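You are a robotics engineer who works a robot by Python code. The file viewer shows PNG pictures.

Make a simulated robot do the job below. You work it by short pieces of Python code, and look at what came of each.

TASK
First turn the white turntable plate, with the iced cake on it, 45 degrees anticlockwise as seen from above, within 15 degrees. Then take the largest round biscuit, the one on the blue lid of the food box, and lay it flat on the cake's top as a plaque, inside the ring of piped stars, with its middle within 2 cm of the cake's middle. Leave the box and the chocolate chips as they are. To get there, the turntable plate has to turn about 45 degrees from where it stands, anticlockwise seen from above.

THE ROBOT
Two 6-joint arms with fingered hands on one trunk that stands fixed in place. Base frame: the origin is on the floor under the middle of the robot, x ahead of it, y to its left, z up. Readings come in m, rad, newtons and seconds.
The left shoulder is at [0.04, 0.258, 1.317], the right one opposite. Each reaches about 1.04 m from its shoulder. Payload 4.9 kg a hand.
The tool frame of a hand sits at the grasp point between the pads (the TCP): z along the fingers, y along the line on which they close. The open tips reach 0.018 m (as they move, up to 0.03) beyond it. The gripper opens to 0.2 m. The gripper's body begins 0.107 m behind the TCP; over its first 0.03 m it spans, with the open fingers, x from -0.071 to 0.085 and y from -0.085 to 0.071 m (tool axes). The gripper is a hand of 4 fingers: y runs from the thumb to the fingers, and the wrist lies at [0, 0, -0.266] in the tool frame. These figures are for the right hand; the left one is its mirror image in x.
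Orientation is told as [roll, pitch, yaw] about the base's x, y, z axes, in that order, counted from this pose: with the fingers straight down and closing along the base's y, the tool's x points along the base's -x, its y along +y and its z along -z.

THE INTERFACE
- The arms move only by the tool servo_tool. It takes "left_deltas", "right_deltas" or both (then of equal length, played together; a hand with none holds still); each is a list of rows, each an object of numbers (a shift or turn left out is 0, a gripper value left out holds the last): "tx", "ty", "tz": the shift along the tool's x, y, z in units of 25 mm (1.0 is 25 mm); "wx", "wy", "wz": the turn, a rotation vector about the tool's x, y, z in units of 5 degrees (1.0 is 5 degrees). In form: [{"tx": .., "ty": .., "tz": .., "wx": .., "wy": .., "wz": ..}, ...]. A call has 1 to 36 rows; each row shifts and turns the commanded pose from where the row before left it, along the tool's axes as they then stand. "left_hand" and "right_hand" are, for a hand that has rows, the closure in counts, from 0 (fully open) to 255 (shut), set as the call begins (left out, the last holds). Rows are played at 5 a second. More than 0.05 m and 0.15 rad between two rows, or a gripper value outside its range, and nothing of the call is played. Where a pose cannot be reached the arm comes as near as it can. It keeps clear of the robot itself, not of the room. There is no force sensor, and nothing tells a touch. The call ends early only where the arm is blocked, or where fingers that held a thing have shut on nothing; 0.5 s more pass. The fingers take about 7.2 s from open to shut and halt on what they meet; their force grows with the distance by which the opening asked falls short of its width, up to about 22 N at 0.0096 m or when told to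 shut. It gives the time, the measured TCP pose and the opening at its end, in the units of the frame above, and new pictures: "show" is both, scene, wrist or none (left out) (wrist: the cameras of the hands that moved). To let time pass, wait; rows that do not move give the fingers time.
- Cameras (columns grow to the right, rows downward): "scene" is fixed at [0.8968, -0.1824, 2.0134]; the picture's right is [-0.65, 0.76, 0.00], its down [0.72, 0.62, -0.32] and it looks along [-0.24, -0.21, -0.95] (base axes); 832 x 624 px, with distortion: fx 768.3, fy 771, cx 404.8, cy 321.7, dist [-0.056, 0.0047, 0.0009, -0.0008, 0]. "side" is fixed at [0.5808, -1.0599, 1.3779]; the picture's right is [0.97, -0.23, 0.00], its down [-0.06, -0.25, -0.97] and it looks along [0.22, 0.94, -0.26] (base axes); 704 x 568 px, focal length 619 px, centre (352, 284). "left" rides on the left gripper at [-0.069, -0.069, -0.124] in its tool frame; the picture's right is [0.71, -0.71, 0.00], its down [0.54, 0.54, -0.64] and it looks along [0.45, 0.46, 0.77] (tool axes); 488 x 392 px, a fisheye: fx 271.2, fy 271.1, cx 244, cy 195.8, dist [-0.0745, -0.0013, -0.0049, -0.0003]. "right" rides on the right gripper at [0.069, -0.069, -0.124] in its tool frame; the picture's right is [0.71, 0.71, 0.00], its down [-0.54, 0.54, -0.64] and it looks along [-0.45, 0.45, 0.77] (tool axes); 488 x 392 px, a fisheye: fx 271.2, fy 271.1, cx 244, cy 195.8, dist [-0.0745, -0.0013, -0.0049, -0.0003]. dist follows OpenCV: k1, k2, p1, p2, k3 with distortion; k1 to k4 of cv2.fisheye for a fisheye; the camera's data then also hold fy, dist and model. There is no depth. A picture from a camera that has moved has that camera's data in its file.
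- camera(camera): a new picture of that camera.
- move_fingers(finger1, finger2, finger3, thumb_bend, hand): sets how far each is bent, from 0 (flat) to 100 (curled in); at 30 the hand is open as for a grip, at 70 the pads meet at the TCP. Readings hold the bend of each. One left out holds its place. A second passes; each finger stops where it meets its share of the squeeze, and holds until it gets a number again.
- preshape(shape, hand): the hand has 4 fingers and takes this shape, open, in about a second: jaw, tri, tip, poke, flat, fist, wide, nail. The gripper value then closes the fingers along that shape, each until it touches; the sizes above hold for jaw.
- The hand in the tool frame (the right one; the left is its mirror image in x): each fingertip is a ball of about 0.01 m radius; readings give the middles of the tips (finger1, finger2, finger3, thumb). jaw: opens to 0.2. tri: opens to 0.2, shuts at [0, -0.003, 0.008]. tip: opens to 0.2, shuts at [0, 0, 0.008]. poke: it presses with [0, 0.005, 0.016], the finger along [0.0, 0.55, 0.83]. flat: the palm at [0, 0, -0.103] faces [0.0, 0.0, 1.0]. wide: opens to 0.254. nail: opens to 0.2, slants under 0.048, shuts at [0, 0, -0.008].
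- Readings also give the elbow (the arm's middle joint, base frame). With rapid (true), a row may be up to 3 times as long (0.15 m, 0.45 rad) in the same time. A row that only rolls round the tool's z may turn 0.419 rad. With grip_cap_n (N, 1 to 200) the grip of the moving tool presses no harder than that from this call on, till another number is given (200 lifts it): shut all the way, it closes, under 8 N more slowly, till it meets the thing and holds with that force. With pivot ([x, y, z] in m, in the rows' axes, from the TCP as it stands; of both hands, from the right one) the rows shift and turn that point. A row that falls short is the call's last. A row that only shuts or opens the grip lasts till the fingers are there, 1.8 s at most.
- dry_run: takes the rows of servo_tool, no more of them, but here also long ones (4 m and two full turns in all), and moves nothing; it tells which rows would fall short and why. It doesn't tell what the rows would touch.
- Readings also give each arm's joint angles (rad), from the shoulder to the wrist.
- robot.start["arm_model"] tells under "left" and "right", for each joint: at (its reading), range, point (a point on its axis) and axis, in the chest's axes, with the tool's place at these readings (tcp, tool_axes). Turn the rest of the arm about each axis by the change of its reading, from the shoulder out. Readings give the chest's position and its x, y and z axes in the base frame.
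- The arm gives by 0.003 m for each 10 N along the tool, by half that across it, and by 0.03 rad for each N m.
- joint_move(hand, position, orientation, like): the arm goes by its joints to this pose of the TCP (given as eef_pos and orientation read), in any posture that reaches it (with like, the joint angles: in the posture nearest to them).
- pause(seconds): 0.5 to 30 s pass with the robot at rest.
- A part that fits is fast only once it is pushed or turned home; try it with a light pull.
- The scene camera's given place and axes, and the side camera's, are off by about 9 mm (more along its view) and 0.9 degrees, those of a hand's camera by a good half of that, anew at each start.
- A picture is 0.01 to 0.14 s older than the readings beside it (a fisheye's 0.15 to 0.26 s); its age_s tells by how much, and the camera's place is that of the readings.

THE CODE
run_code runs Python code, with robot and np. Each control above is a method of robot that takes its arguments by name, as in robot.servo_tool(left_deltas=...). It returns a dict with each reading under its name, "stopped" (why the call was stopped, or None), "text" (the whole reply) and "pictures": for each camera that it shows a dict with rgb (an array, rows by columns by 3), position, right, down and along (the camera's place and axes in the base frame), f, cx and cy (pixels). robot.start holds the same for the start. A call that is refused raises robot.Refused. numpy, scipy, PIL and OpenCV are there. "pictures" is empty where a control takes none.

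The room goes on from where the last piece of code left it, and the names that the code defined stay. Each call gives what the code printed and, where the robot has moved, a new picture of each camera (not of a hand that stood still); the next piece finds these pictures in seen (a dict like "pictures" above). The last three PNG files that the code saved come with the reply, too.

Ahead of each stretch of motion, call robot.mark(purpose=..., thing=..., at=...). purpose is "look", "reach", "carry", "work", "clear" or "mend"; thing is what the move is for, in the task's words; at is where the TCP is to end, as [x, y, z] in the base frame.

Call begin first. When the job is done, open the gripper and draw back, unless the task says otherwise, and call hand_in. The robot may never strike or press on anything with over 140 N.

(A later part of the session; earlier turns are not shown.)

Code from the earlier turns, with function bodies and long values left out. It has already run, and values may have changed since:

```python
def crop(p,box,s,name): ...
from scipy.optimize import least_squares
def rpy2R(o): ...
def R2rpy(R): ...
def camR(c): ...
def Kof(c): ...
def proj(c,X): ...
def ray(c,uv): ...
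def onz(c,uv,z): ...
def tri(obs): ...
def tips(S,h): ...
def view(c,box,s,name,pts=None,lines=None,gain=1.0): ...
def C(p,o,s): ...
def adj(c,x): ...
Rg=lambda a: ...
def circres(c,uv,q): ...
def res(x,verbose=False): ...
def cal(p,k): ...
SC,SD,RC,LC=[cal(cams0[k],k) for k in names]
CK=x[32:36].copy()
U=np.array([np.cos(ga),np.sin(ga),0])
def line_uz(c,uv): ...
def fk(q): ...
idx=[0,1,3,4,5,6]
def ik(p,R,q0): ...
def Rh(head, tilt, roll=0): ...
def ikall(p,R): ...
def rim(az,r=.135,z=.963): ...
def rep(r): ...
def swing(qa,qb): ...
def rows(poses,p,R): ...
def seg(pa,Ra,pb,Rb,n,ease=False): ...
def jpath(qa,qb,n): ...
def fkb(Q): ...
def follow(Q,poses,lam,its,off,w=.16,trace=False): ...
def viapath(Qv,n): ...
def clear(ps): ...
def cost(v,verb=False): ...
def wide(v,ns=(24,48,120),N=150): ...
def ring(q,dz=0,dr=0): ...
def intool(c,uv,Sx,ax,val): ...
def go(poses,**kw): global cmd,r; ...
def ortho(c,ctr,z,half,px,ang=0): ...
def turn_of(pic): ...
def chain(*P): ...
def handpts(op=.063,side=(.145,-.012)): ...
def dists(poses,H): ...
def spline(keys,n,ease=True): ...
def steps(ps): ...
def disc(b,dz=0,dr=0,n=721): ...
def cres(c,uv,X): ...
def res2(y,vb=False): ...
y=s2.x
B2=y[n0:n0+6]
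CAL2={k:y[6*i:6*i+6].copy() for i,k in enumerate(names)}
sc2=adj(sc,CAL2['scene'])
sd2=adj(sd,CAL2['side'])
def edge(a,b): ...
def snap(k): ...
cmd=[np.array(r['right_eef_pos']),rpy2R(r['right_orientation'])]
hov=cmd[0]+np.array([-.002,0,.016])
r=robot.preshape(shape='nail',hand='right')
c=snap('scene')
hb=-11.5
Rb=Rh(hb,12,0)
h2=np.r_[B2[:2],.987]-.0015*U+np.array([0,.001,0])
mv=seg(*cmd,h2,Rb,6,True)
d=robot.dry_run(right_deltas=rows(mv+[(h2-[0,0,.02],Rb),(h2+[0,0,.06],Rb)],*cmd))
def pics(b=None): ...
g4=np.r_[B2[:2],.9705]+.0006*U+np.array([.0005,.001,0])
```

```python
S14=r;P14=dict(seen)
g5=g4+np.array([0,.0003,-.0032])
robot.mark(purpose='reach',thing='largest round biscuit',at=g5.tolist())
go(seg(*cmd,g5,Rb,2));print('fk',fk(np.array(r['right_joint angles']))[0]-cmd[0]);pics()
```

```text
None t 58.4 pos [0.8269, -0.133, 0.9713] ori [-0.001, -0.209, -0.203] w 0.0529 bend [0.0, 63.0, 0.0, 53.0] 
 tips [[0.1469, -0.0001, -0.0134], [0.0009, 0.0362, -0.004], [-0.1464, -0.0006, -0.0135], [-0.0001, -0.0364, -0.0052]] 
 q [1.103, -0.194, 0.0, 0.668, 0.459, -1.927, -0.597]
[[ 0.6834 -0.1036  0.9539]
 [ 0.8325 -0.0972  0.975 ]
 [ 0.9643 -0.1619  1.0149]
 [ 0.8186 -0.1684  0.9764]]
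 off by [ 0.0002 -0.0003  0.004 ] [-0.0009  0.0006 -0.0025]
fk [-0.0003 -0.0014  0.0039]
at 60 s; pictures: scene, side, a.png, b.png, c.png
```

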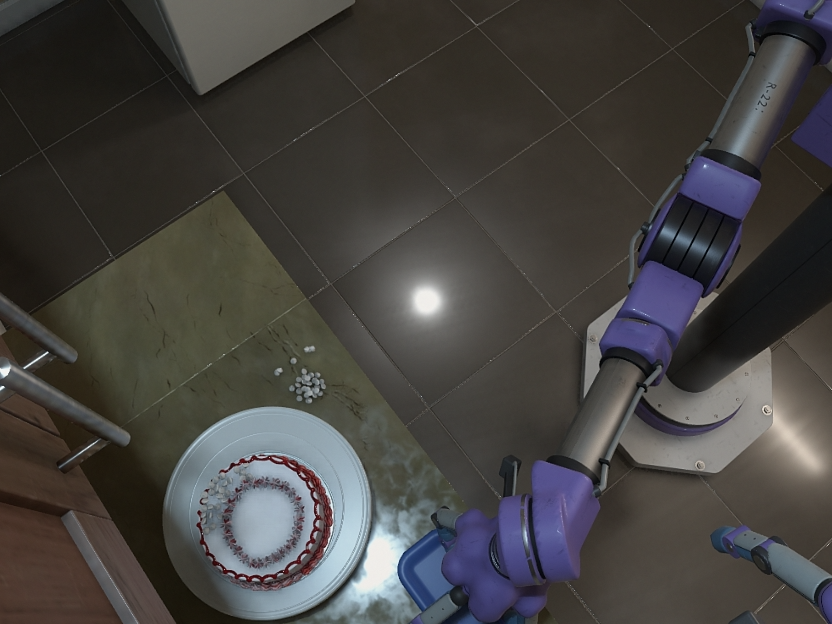

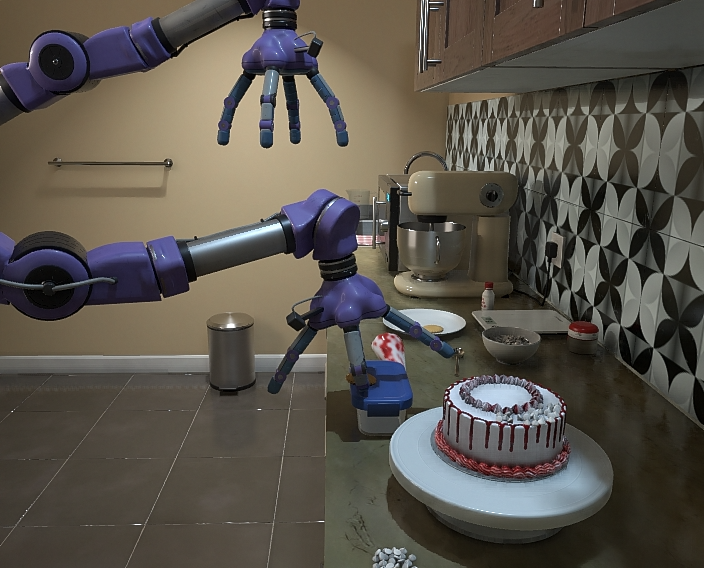

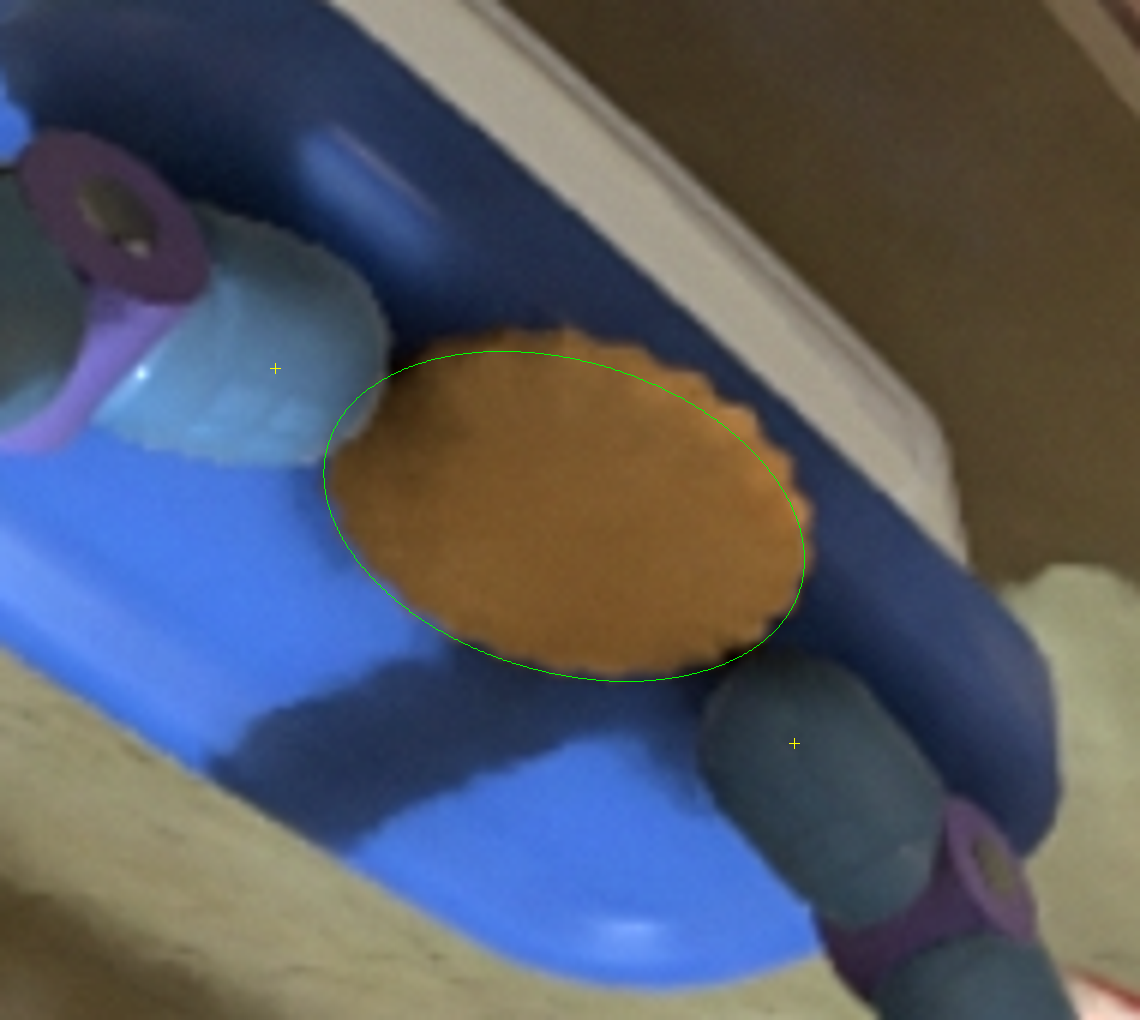

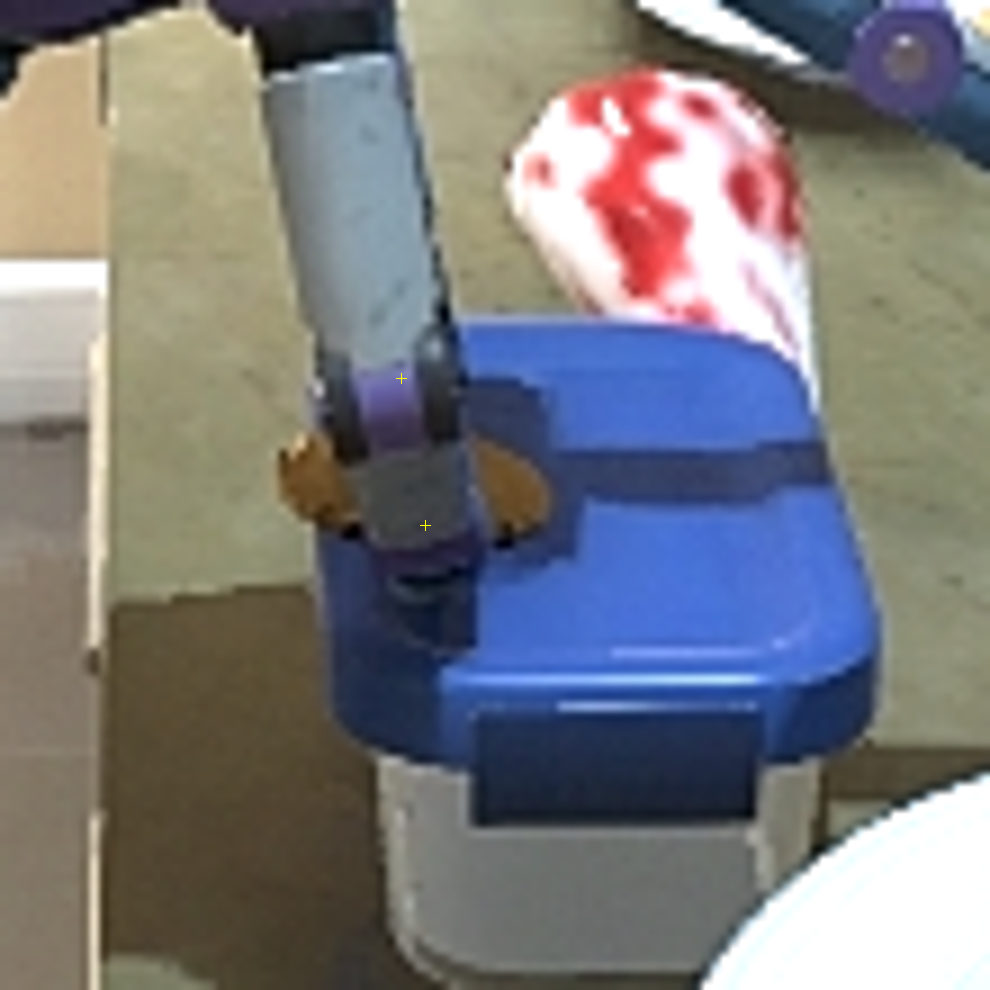

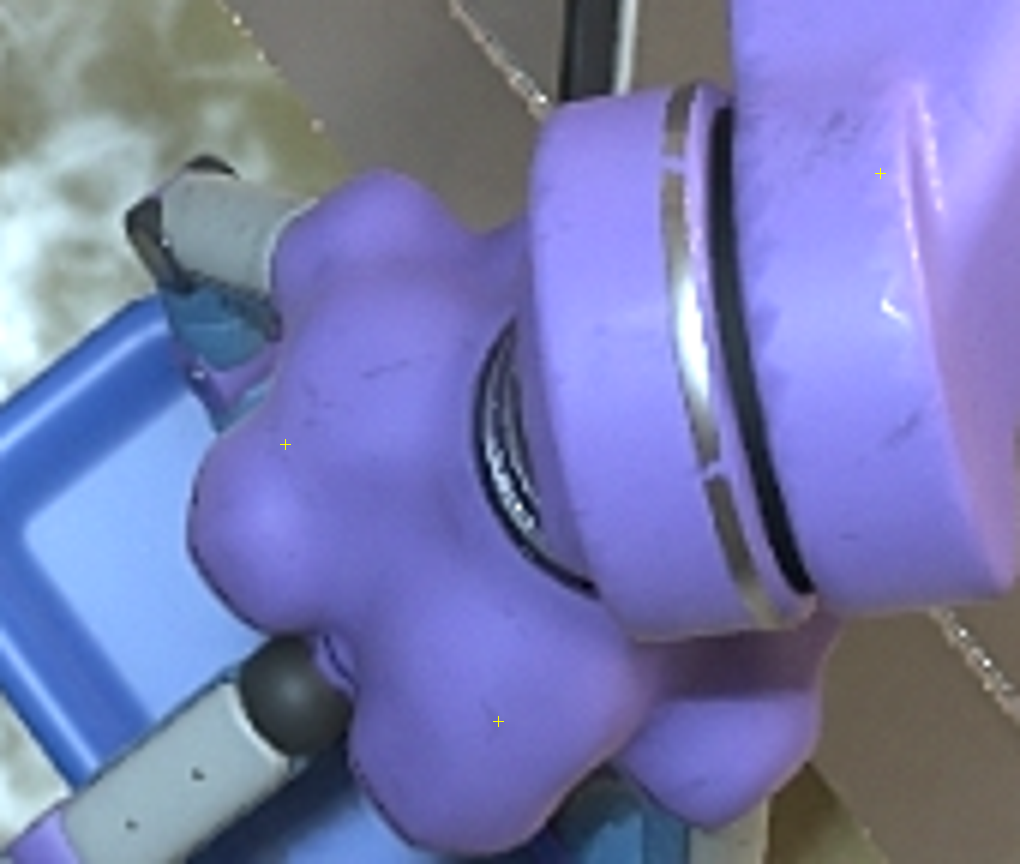

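```python
S15=r
g6=g5+np.array([0,0,-.001])
go([(g6,Rb)]*7,right_hand=215,grip_cap_n=5);print('fk',fk(np.array(r['right_joint angles']))[0]-cmd[0]);pics()
```

```text
None t 65.5 pos [0.8258, -0.1329, 0.9665] ori [-0.001, -0.207, -0.203] w 0.0469 bend [21.0, 66.0, 21.0, 56.0] 
 tips [[0.1245, 0.0004, 0.0015], [-0.0005, 0.0323, -0.0076], [-0.1235, -0.0007, 0.0032], [-0.0006, -0.0317, -0.0078]] 
 q [1.1, -0.194, 0.0, 0.665, 0.456, -1.92, -0.6]
[[ 0.7068 -0.108   0.9394]
 [ 0.8313 -0.101   0.974 ]
 [ 0.9447 -0.1581  0.9888]
 [ 0.8184 -0.1637  0.9743]]
 off by [-0.0009 -0.0002  0.0002] [-0.0005  0.0026 -0.0025]
fk [-0.0007 -0.0011  0.0014]
at 66 s; pictures: scene, right, side, a.png, b.png, c.png
```

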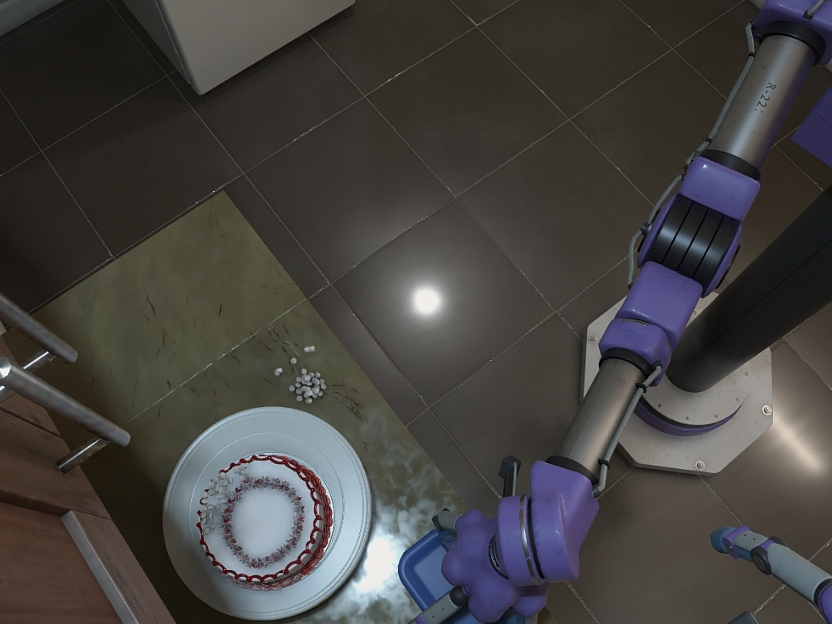

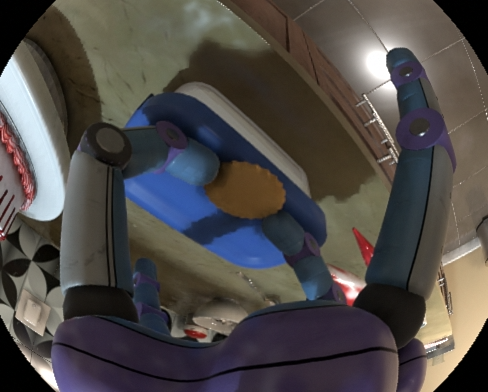

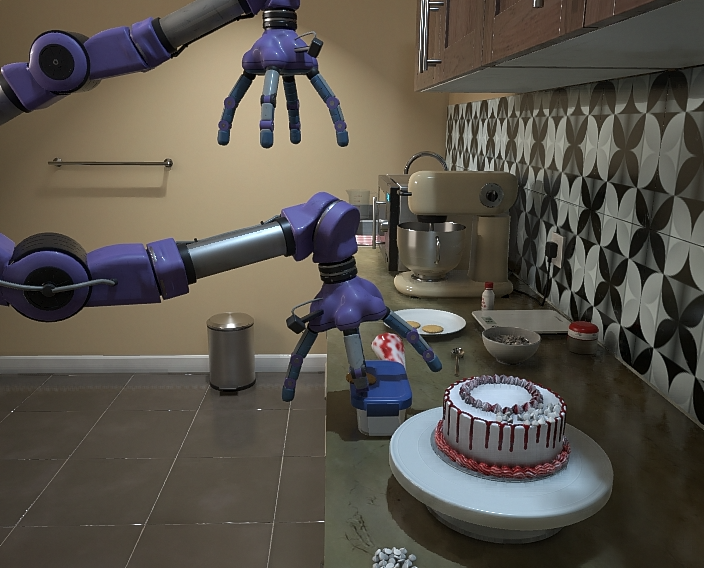

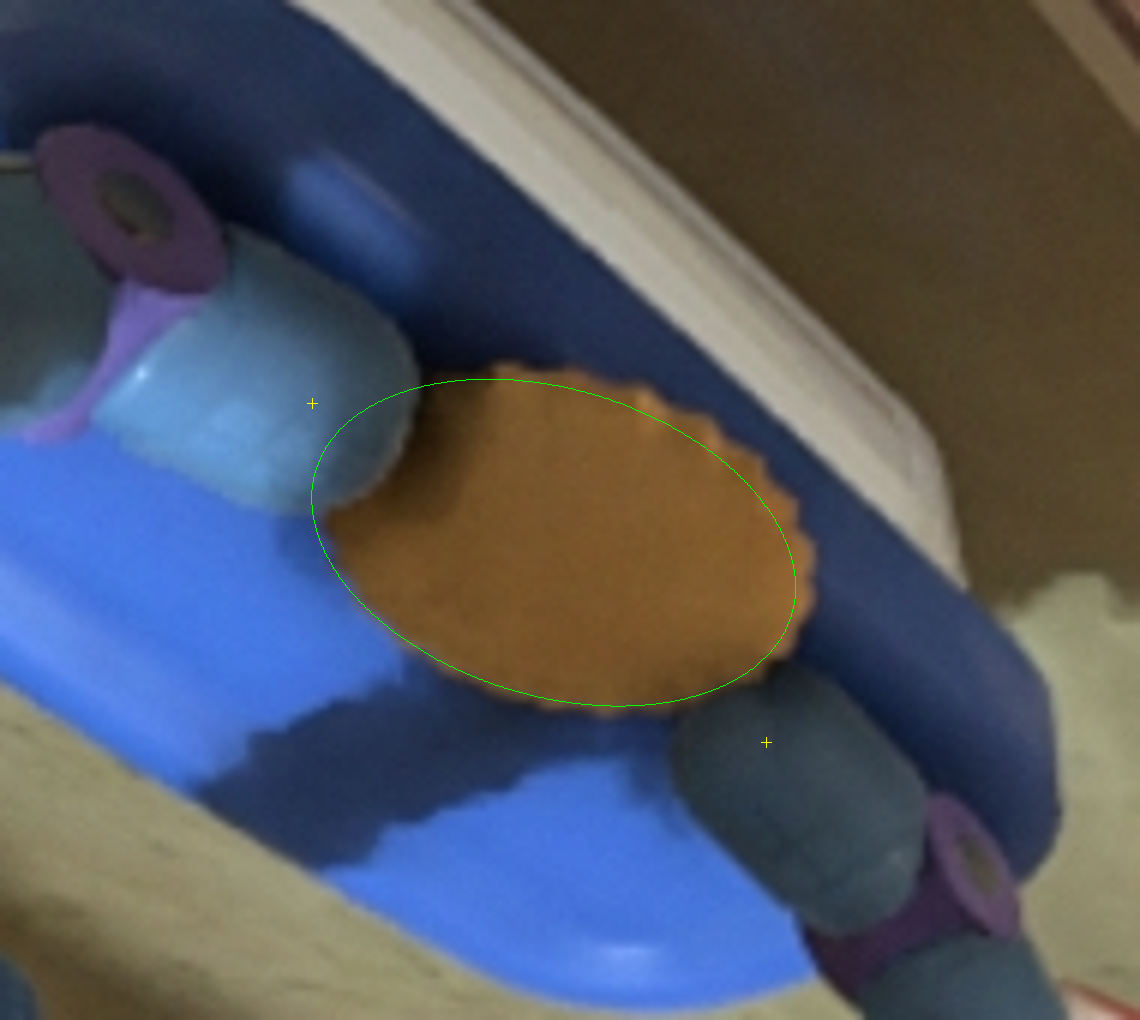

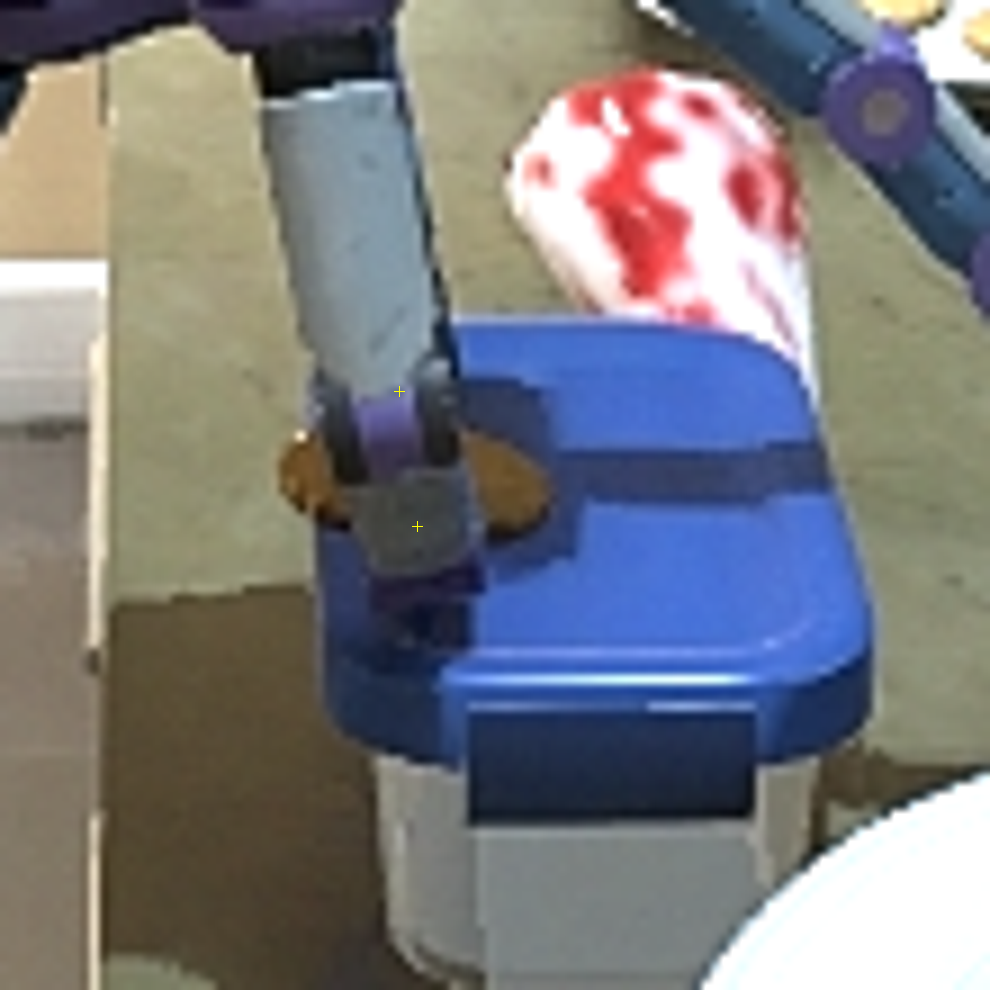

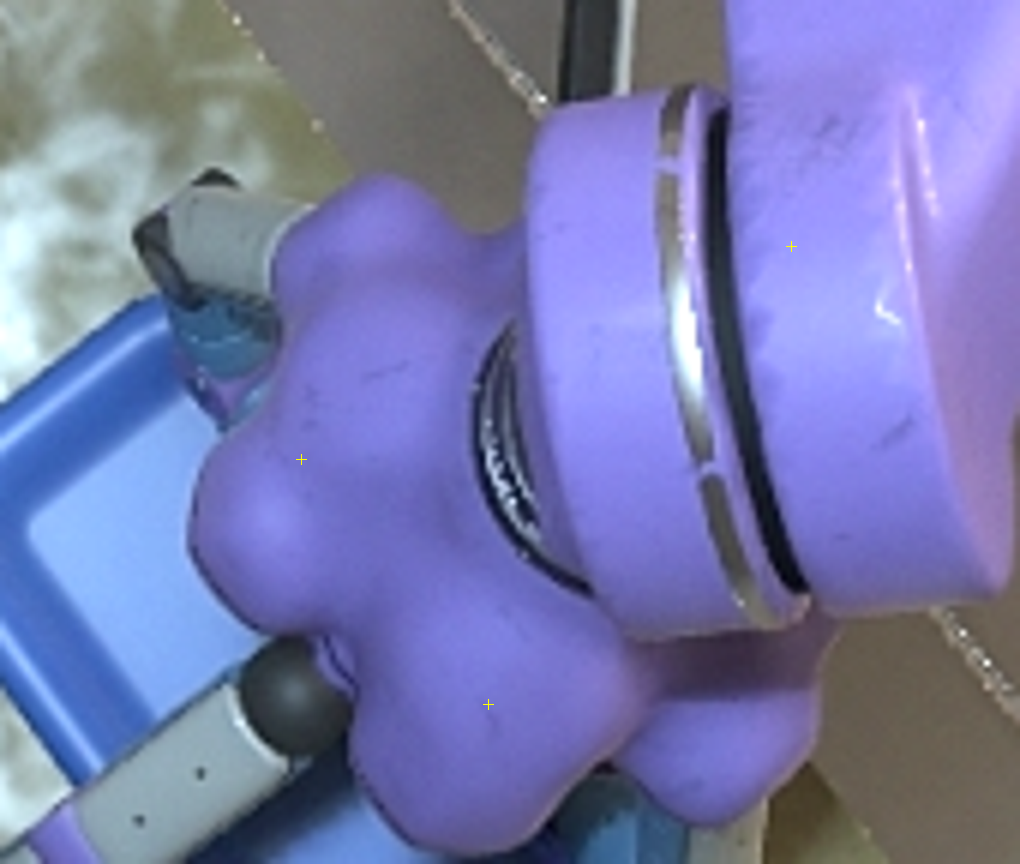

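```python
S16=r;P16=dict(seen)
up=g6+np.array([0,0,.015])
robot.mark(purpose='carry',thing='largest round biscuit',at=up.tolist())
go(seg(*cmd,up,Rb,5,True));pics()
```

```text
None t 66.9 pos [0.8261, -0.1342, 0.9811] ori [-0.001, -0.207, -0.203] w 0.0469 bend [22.0, 66.0, 22.0, 56.0] 
 tips [[0.121, -0.0002, 0.0044], [-0.0005, 0.0323, -0.0076], [-0.123, -0.0005, 0.0043], [-0.0006, -0.0317, -0.0078]] 
 q [1.108, -0.195, 0.0, 0.684, 0.478, -1.958, -0.583]
[[ 0.711  -0.1107  0.9519]
 [ 0.8316 -0.1023  0.9886]
 [ 0.9448 -0.1591  1.0022]
 [ 0.8187 -0.165   0.9889]]
 off by [-0.0006 -0.0015 -0.0002] [-0.0005  0.0026 -0.0025]
at 67 s; pictures: scene, right, side, a.png, b.png, c.png
```

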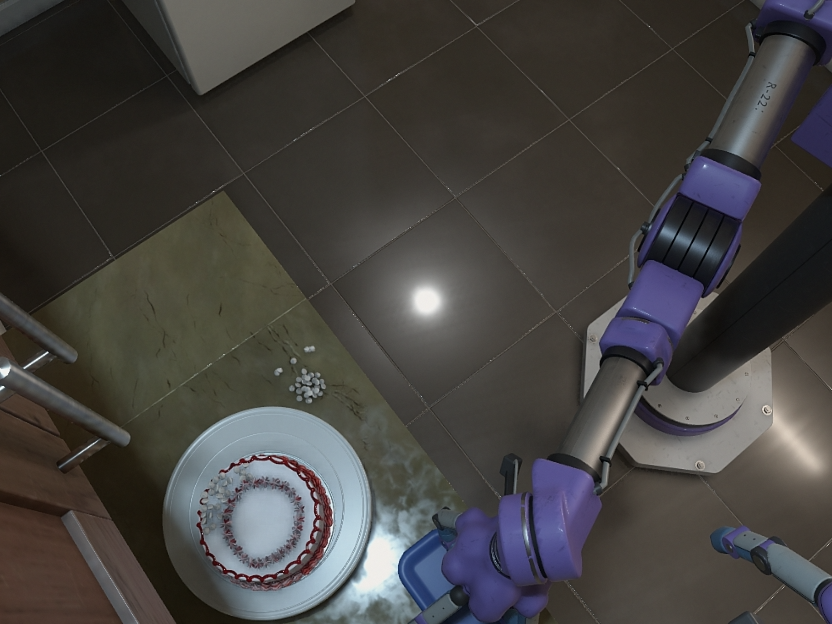

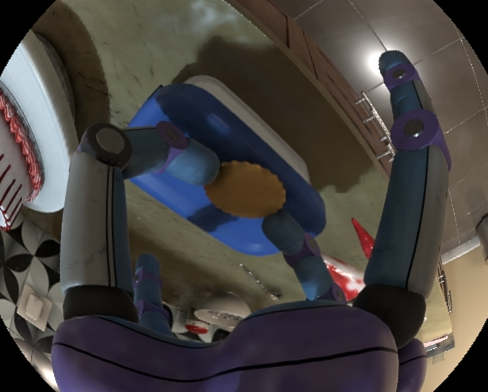

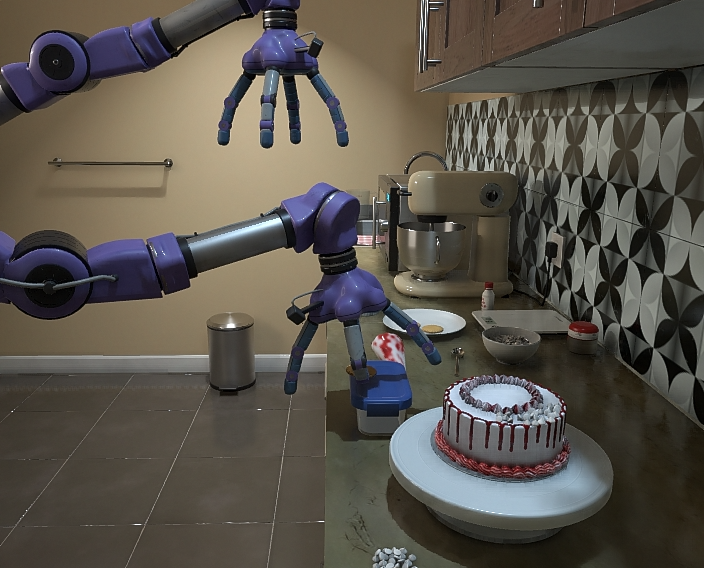

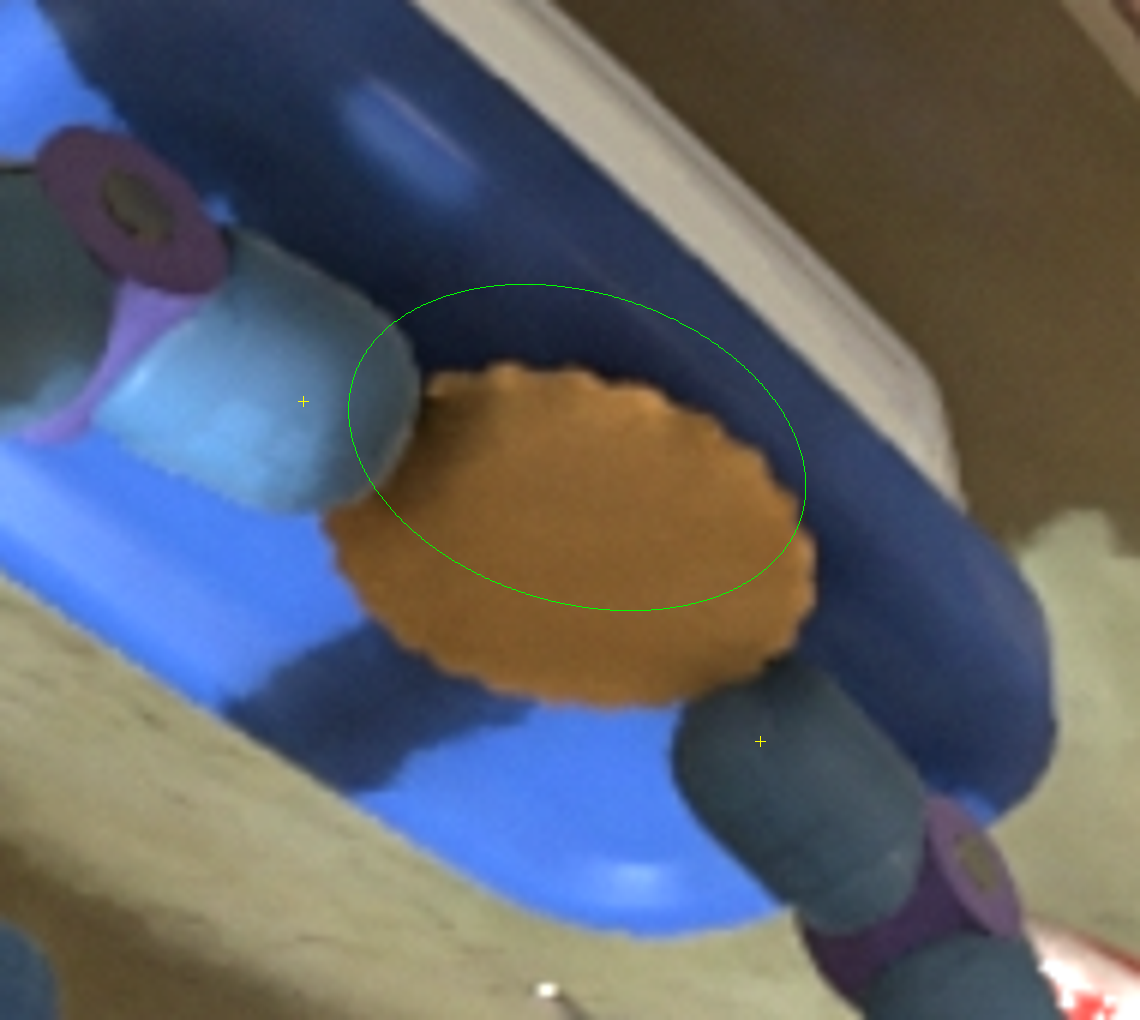

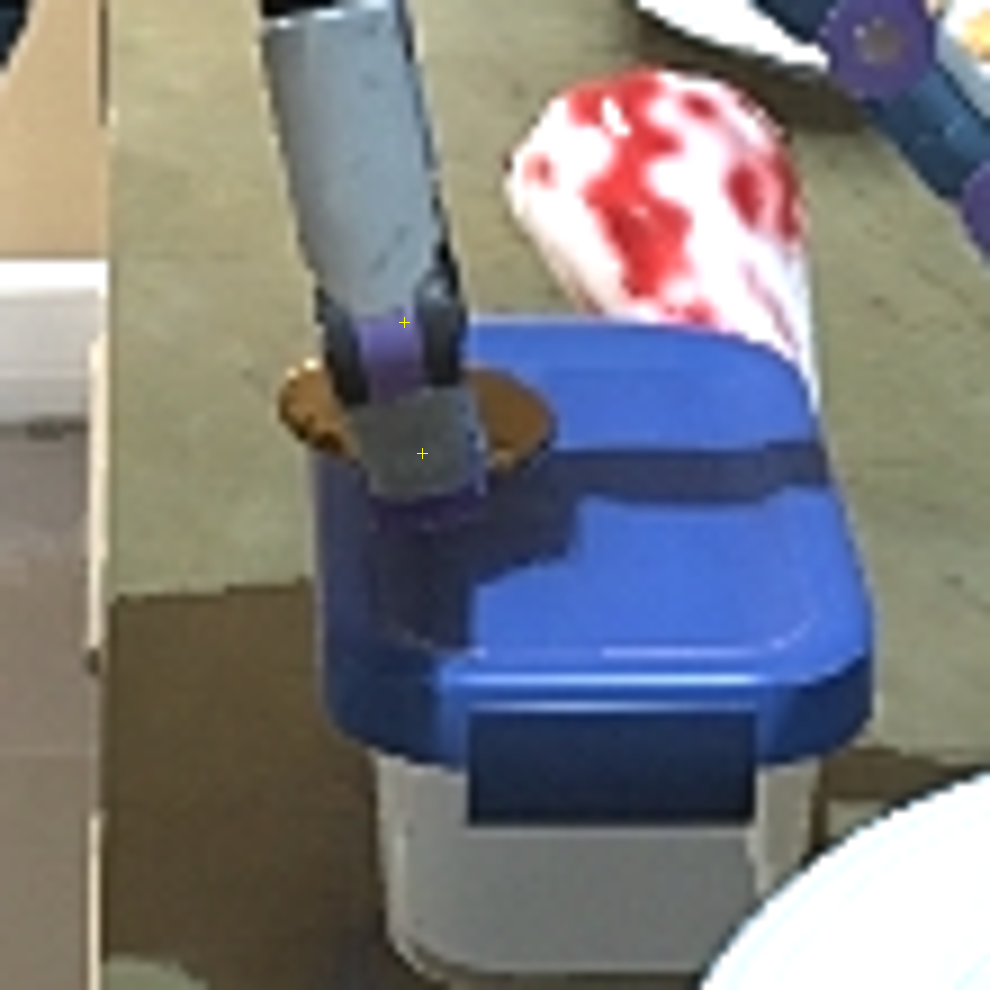

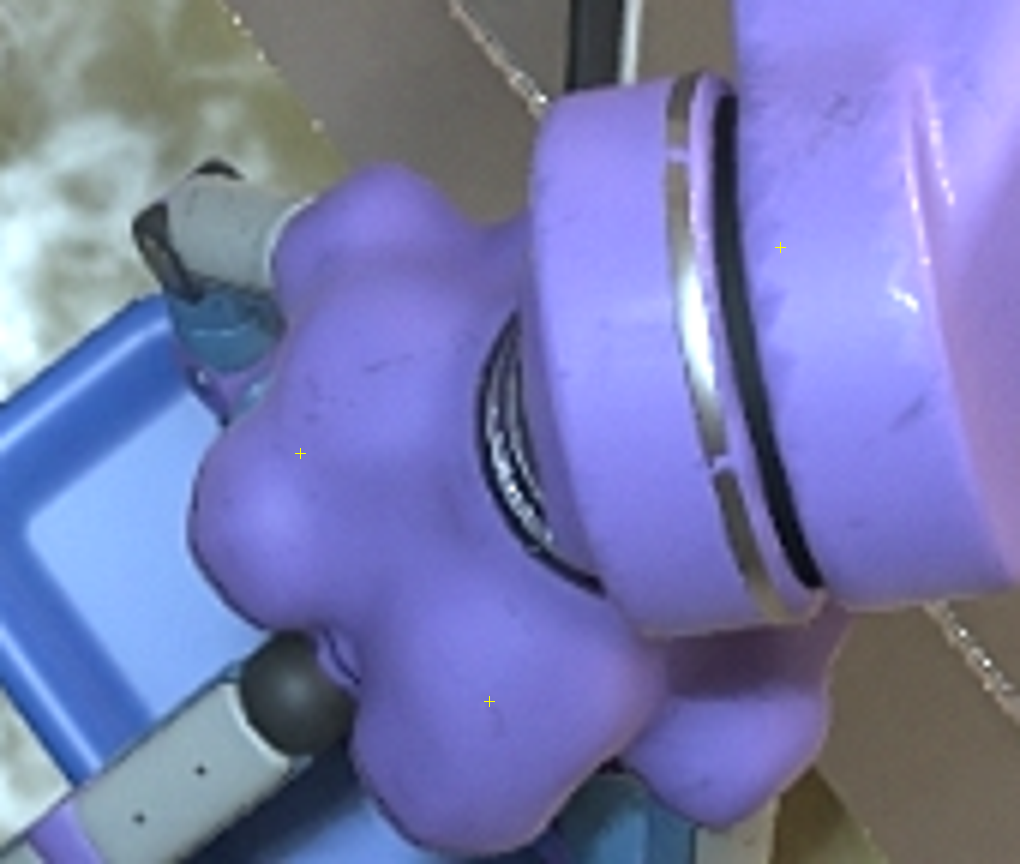

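```python
S17=r;P17=dict(seen)
c17=adj(P17['right'],CAL2['right'])
o17=C([(325,525),(345,580),(400,640),(490,688),(600,708),(700,698),(790,650),(806,570),(757,470),(650,402),(570,380),(480,380)],(150,100),6)
s17=C([(279,402),(295,372),(330,360),(490,370),(535,392),(554,425),(525,452),(300,428)],(315,325),9)
f=lambda v:np.r_[cres(c17,o17,disc(np.r_[v[:3],B2[3],v[3:]])),cres(sd2,s17,disc(np.r_[v[:3],B2[3],v[3:]]))*2]
o=least_squares(f,[.826,-.133,.986,.1,0],x_scale=.01);print(o.x,np.round(o.fun,1))
Rm=rpy2R(r['right_orientation']);bt=Rm.T@(o.x[:3]-np.array(r['right_eef_pos']));print('in tool',bt,'tilt',np.degrees(o.x[3:]))
BT=(disc(np.r_[o.x[:3],B2[3],o.x[3:]],-.004,n=37)-np.array(r['right_eef_pos']))@Rm
PL2=y[28:32];CK3=np.r_[onz(sc2,proj(SC,np.r_[turn_of(P17['scene'])[0],CK[2]]),y[34])[0],y[35]];print(PL2,CK3)
# star tops, from scene and side
view(sd2|{'rgb':P17['side']['rgb']},(435,365,575,440),8,'a.png',lines=[proj(sd2,ring(np.r_[CK3[0]-.001,CK3[1]+.007,1.046,.047])),proj(sd2,ring(np.r_[CK3[0]-.001,CK3[1]+.007,1.035,.040]))],gain=1.2)
for dx in (0,-.006,-.009,-.012):
  for t in np.arange(30,38,.25):
    R=Rh(-8,t,0);zt=.9815-(R@np.array([.13,0,-.0005]))[2];g=np.r_[CK3[:2]+[dx,.004]-(R@bt)[:2],zt]
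    q,e=ik(g,R,[1.2,.14,0,.6,.4,-1.35,-1.17])
    if e<1e-5 and q[3]>.32:
        Z=(g+BT@R.T)[:,2];print(dx,t,g,q[idx],'centre gap',Z.mean()-1.035,'edge gap',Z.min()-1.035);break
```

```text
[ 0.8261 -0.1327  0.984   0.0603  0.0231] [ 0.2  0.4  0.5  0.3 -0.2 -0.1  1.1 -0.2  0.3  0.2  0.3 -0.2  0.2  0.4
 -0.1 -0.6 -0.4  0.5  0.5 -0.2]
in tool [-0.0003  0.0015 -0.0029] tilt [3.4536 1.3246]
[ 0.9411 -0.3998  0.9691  0.1388] [ 0.9522 -0.386   1.035   0.0754]
0 35.0 [ 0.9534 -0.3837  1.0557] [ 1.3345  0.1379  0.3437  0.3756 -1.2584 -1.2115] centre gap 0.019683360719059628 edge gap 0.01093412236414415
-0.006 33.25 [ 0.9473 -0.3837  1.0524] [ 1.3464  0.1387  0.324   0.385  -1.2863 -1.2039] centre gap 0.016371345257542913 edge gap 0.00837105868739818
-0.009 32.5 [ 0.9443 -0.3837  1.0509] [ 1.3451  0.1393  0.3276  0.3923 -1.3053 -1.1979] centre gap 0.01493177550272562 edge gap 0.007254793794319925
-0.012 31.75 [ 0.9412 -0.3836  1.0495] [ 1.3442  0.1399  0.3303  0.3993 -1.3238 -1.1921] centre gap 0.013480480315463117 edge gap 0.006128118880091238
at 67 s; pictures: a.png
```

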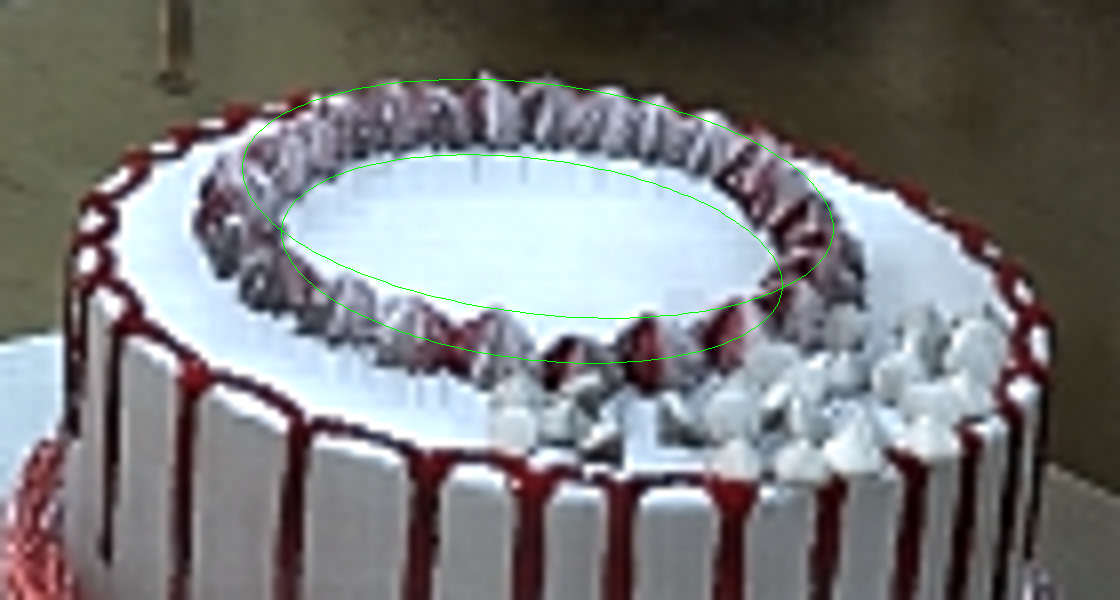

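```python
Rk=Rh(-8,32.5,0);gk=np.r_[CK3[:2]+[-.009,.003]-(Rk@bt)[:2],1.0502]
hk=gk+np.array([-.002,0,.016])
p0=cmd[0]
carry=spline([[0,*p0,hb,12,0],[.2,.838,-.150,1.035,-10.5,18,0],[.5,.880,-.255,1.083,-9,27,0],[.85,.933,-.372,1.083,-8,32.3,0],[1,*hk,-8,32.5,0]],28)
H=np.vstack([chain((0,s*.05,-.11),(0,s*.087,-.052),(0,s*.06,-.016),(0,s*.032,-.008)) for s in (1,-1)]+[chain((s*.05,0,-.11),(s*.10,0,-.058),(s*.121,0,.004)) for s in (1,-1)]+[[(.069,-.069,-.124),(.085,-.085,-.145)]])
print(steps(carry));print(dists(carry,H).T)
q=np.array(r['right_joint angles']);Qs=[]
for p,R in carry:q,e=ik(p,R,q);Qs.append(q[3])
print(np.round(Qs,2))
d=robot.dry_run(right_deltas=rows(carry+[(gk,Rk)],*cmd));print(d['text'])
if 'every row is in reach' in d['text'] and dists(carry[3:],H).min()>.012 and min(Qs)>.3:
    robot.mark(purpose='carry',thing='largest round biscuit',at=hk.tolist())
    go(carry);print('fk',fk(np.array(r['right_joint angles']))[0]-cmd[0])
def pics2():
    c=snap('right');view(c,(90,10,470,300),3,'a.png',proj(c,tips(r,'right')),[proj(c,ring(CK3))],gain=1.3)
    c=snap('side');view(c,(385,320,595,490),5.5,'b.png',proj(c,tips(r,'right')),gain=1.4)
    c=snap('scene');view(c,(150,400,400,624),4,'c.png',proj(c,tips(r,'right')),gain=1.4)
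pics2()
```

```text
(np.float64(0.020844109934664765), np.float64(0.024698053460249485))
[[0.062 0.064 0.067 0.071 0.074 0.077 0.08  0.083 0.087 0.091 0.095 0.099
  0.102 0.102 0.1   0.098 0.097 0.095 0.094 0.093 0.092 0.092 0.091 0.089
  0.085 0.081 0.078 0.075]
 [0.099 0.101 0.102 0.103 0.104 0.105 0.106 0.107 0.106 0.106 0.107 0.107
  0.108 0.095 0.08  0.065 0.051 0.042 0.036 0.035 0.034 0.034 0.033 0.031
  0.027 0.023 0.02  0.017]
 [0.141 0.14  0.139 0.138 0.136 0.134 0.131 0.125 0.116 0.104 0.091 0.08
  0.07  0.062 0.054 0.046 0.044 0.044 0.044 0.044 0.041 0.035 0.031 0.027
  0.025 0.023 0.022 0.021]
 [0.017 0.024 0.032 0.04  0.049 0.057 0.065 0.069 0.064 0.06  0.056 0.053
  0.051 0.054 0.06  0.069 0.081 0.093 0.105 0.115 0.124 0.129 0.133 0.135
  0.136 0.137 0.137 0.137]]
[0.7  0.73 0.76 0.79 0.81 0.84 0.86 0.88 0.9  0.92 0.93 0.93 0.92 0.91
 0.89 0.86 0.83 0.78 0.74 0.69 0.64 0.59 0.55 0.51 0.47 0.44 0.42 0.4 ]
every row is in reach
right fingertips at the last pose, as now bent (base frame): [[0.844, -0.372, 0.982], [0.944, -0.354, 1.058], [1.047, -0.4, 1.113], [0.934, -0.417, 1.057]]
stopped in row 11 (right hand): the held thing left the tool; the commanded pose is now the measured one t 69.5 pos [0.8558, -0.1985, 1.0694] ori [0.003, -0.4, -0.17] w 0.035 bend [0.0, 69.0, 1.0, 58.0] 
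 tips [[0.1408, 0.0006, -0.0089], [-0.0003, 0.0273, -0.0082], [-0.1402, 0.0003, -0.0084], [0.0006, -0.0269, -0.008]] 
 q [1.08, -0.119, 0.0, 0.932, 0.501, -1.99, -0.691]
[[ 0.7247 -0.1754  1.0228]
 [ 0.8575 -0.1711  1.0771]
 [ 0.9799 -0.2195  1.1317]
 [ 0.8477 -0.2244  1.0765]]
 off by [-0.0865  0.1862  0.0032] [ 0.0284  0.1648 -0.0289]
fk [-0.0863  0.1852  0.0014]
at 69 s; pictures: scene, right, side, a.png, b.png, c.png
```

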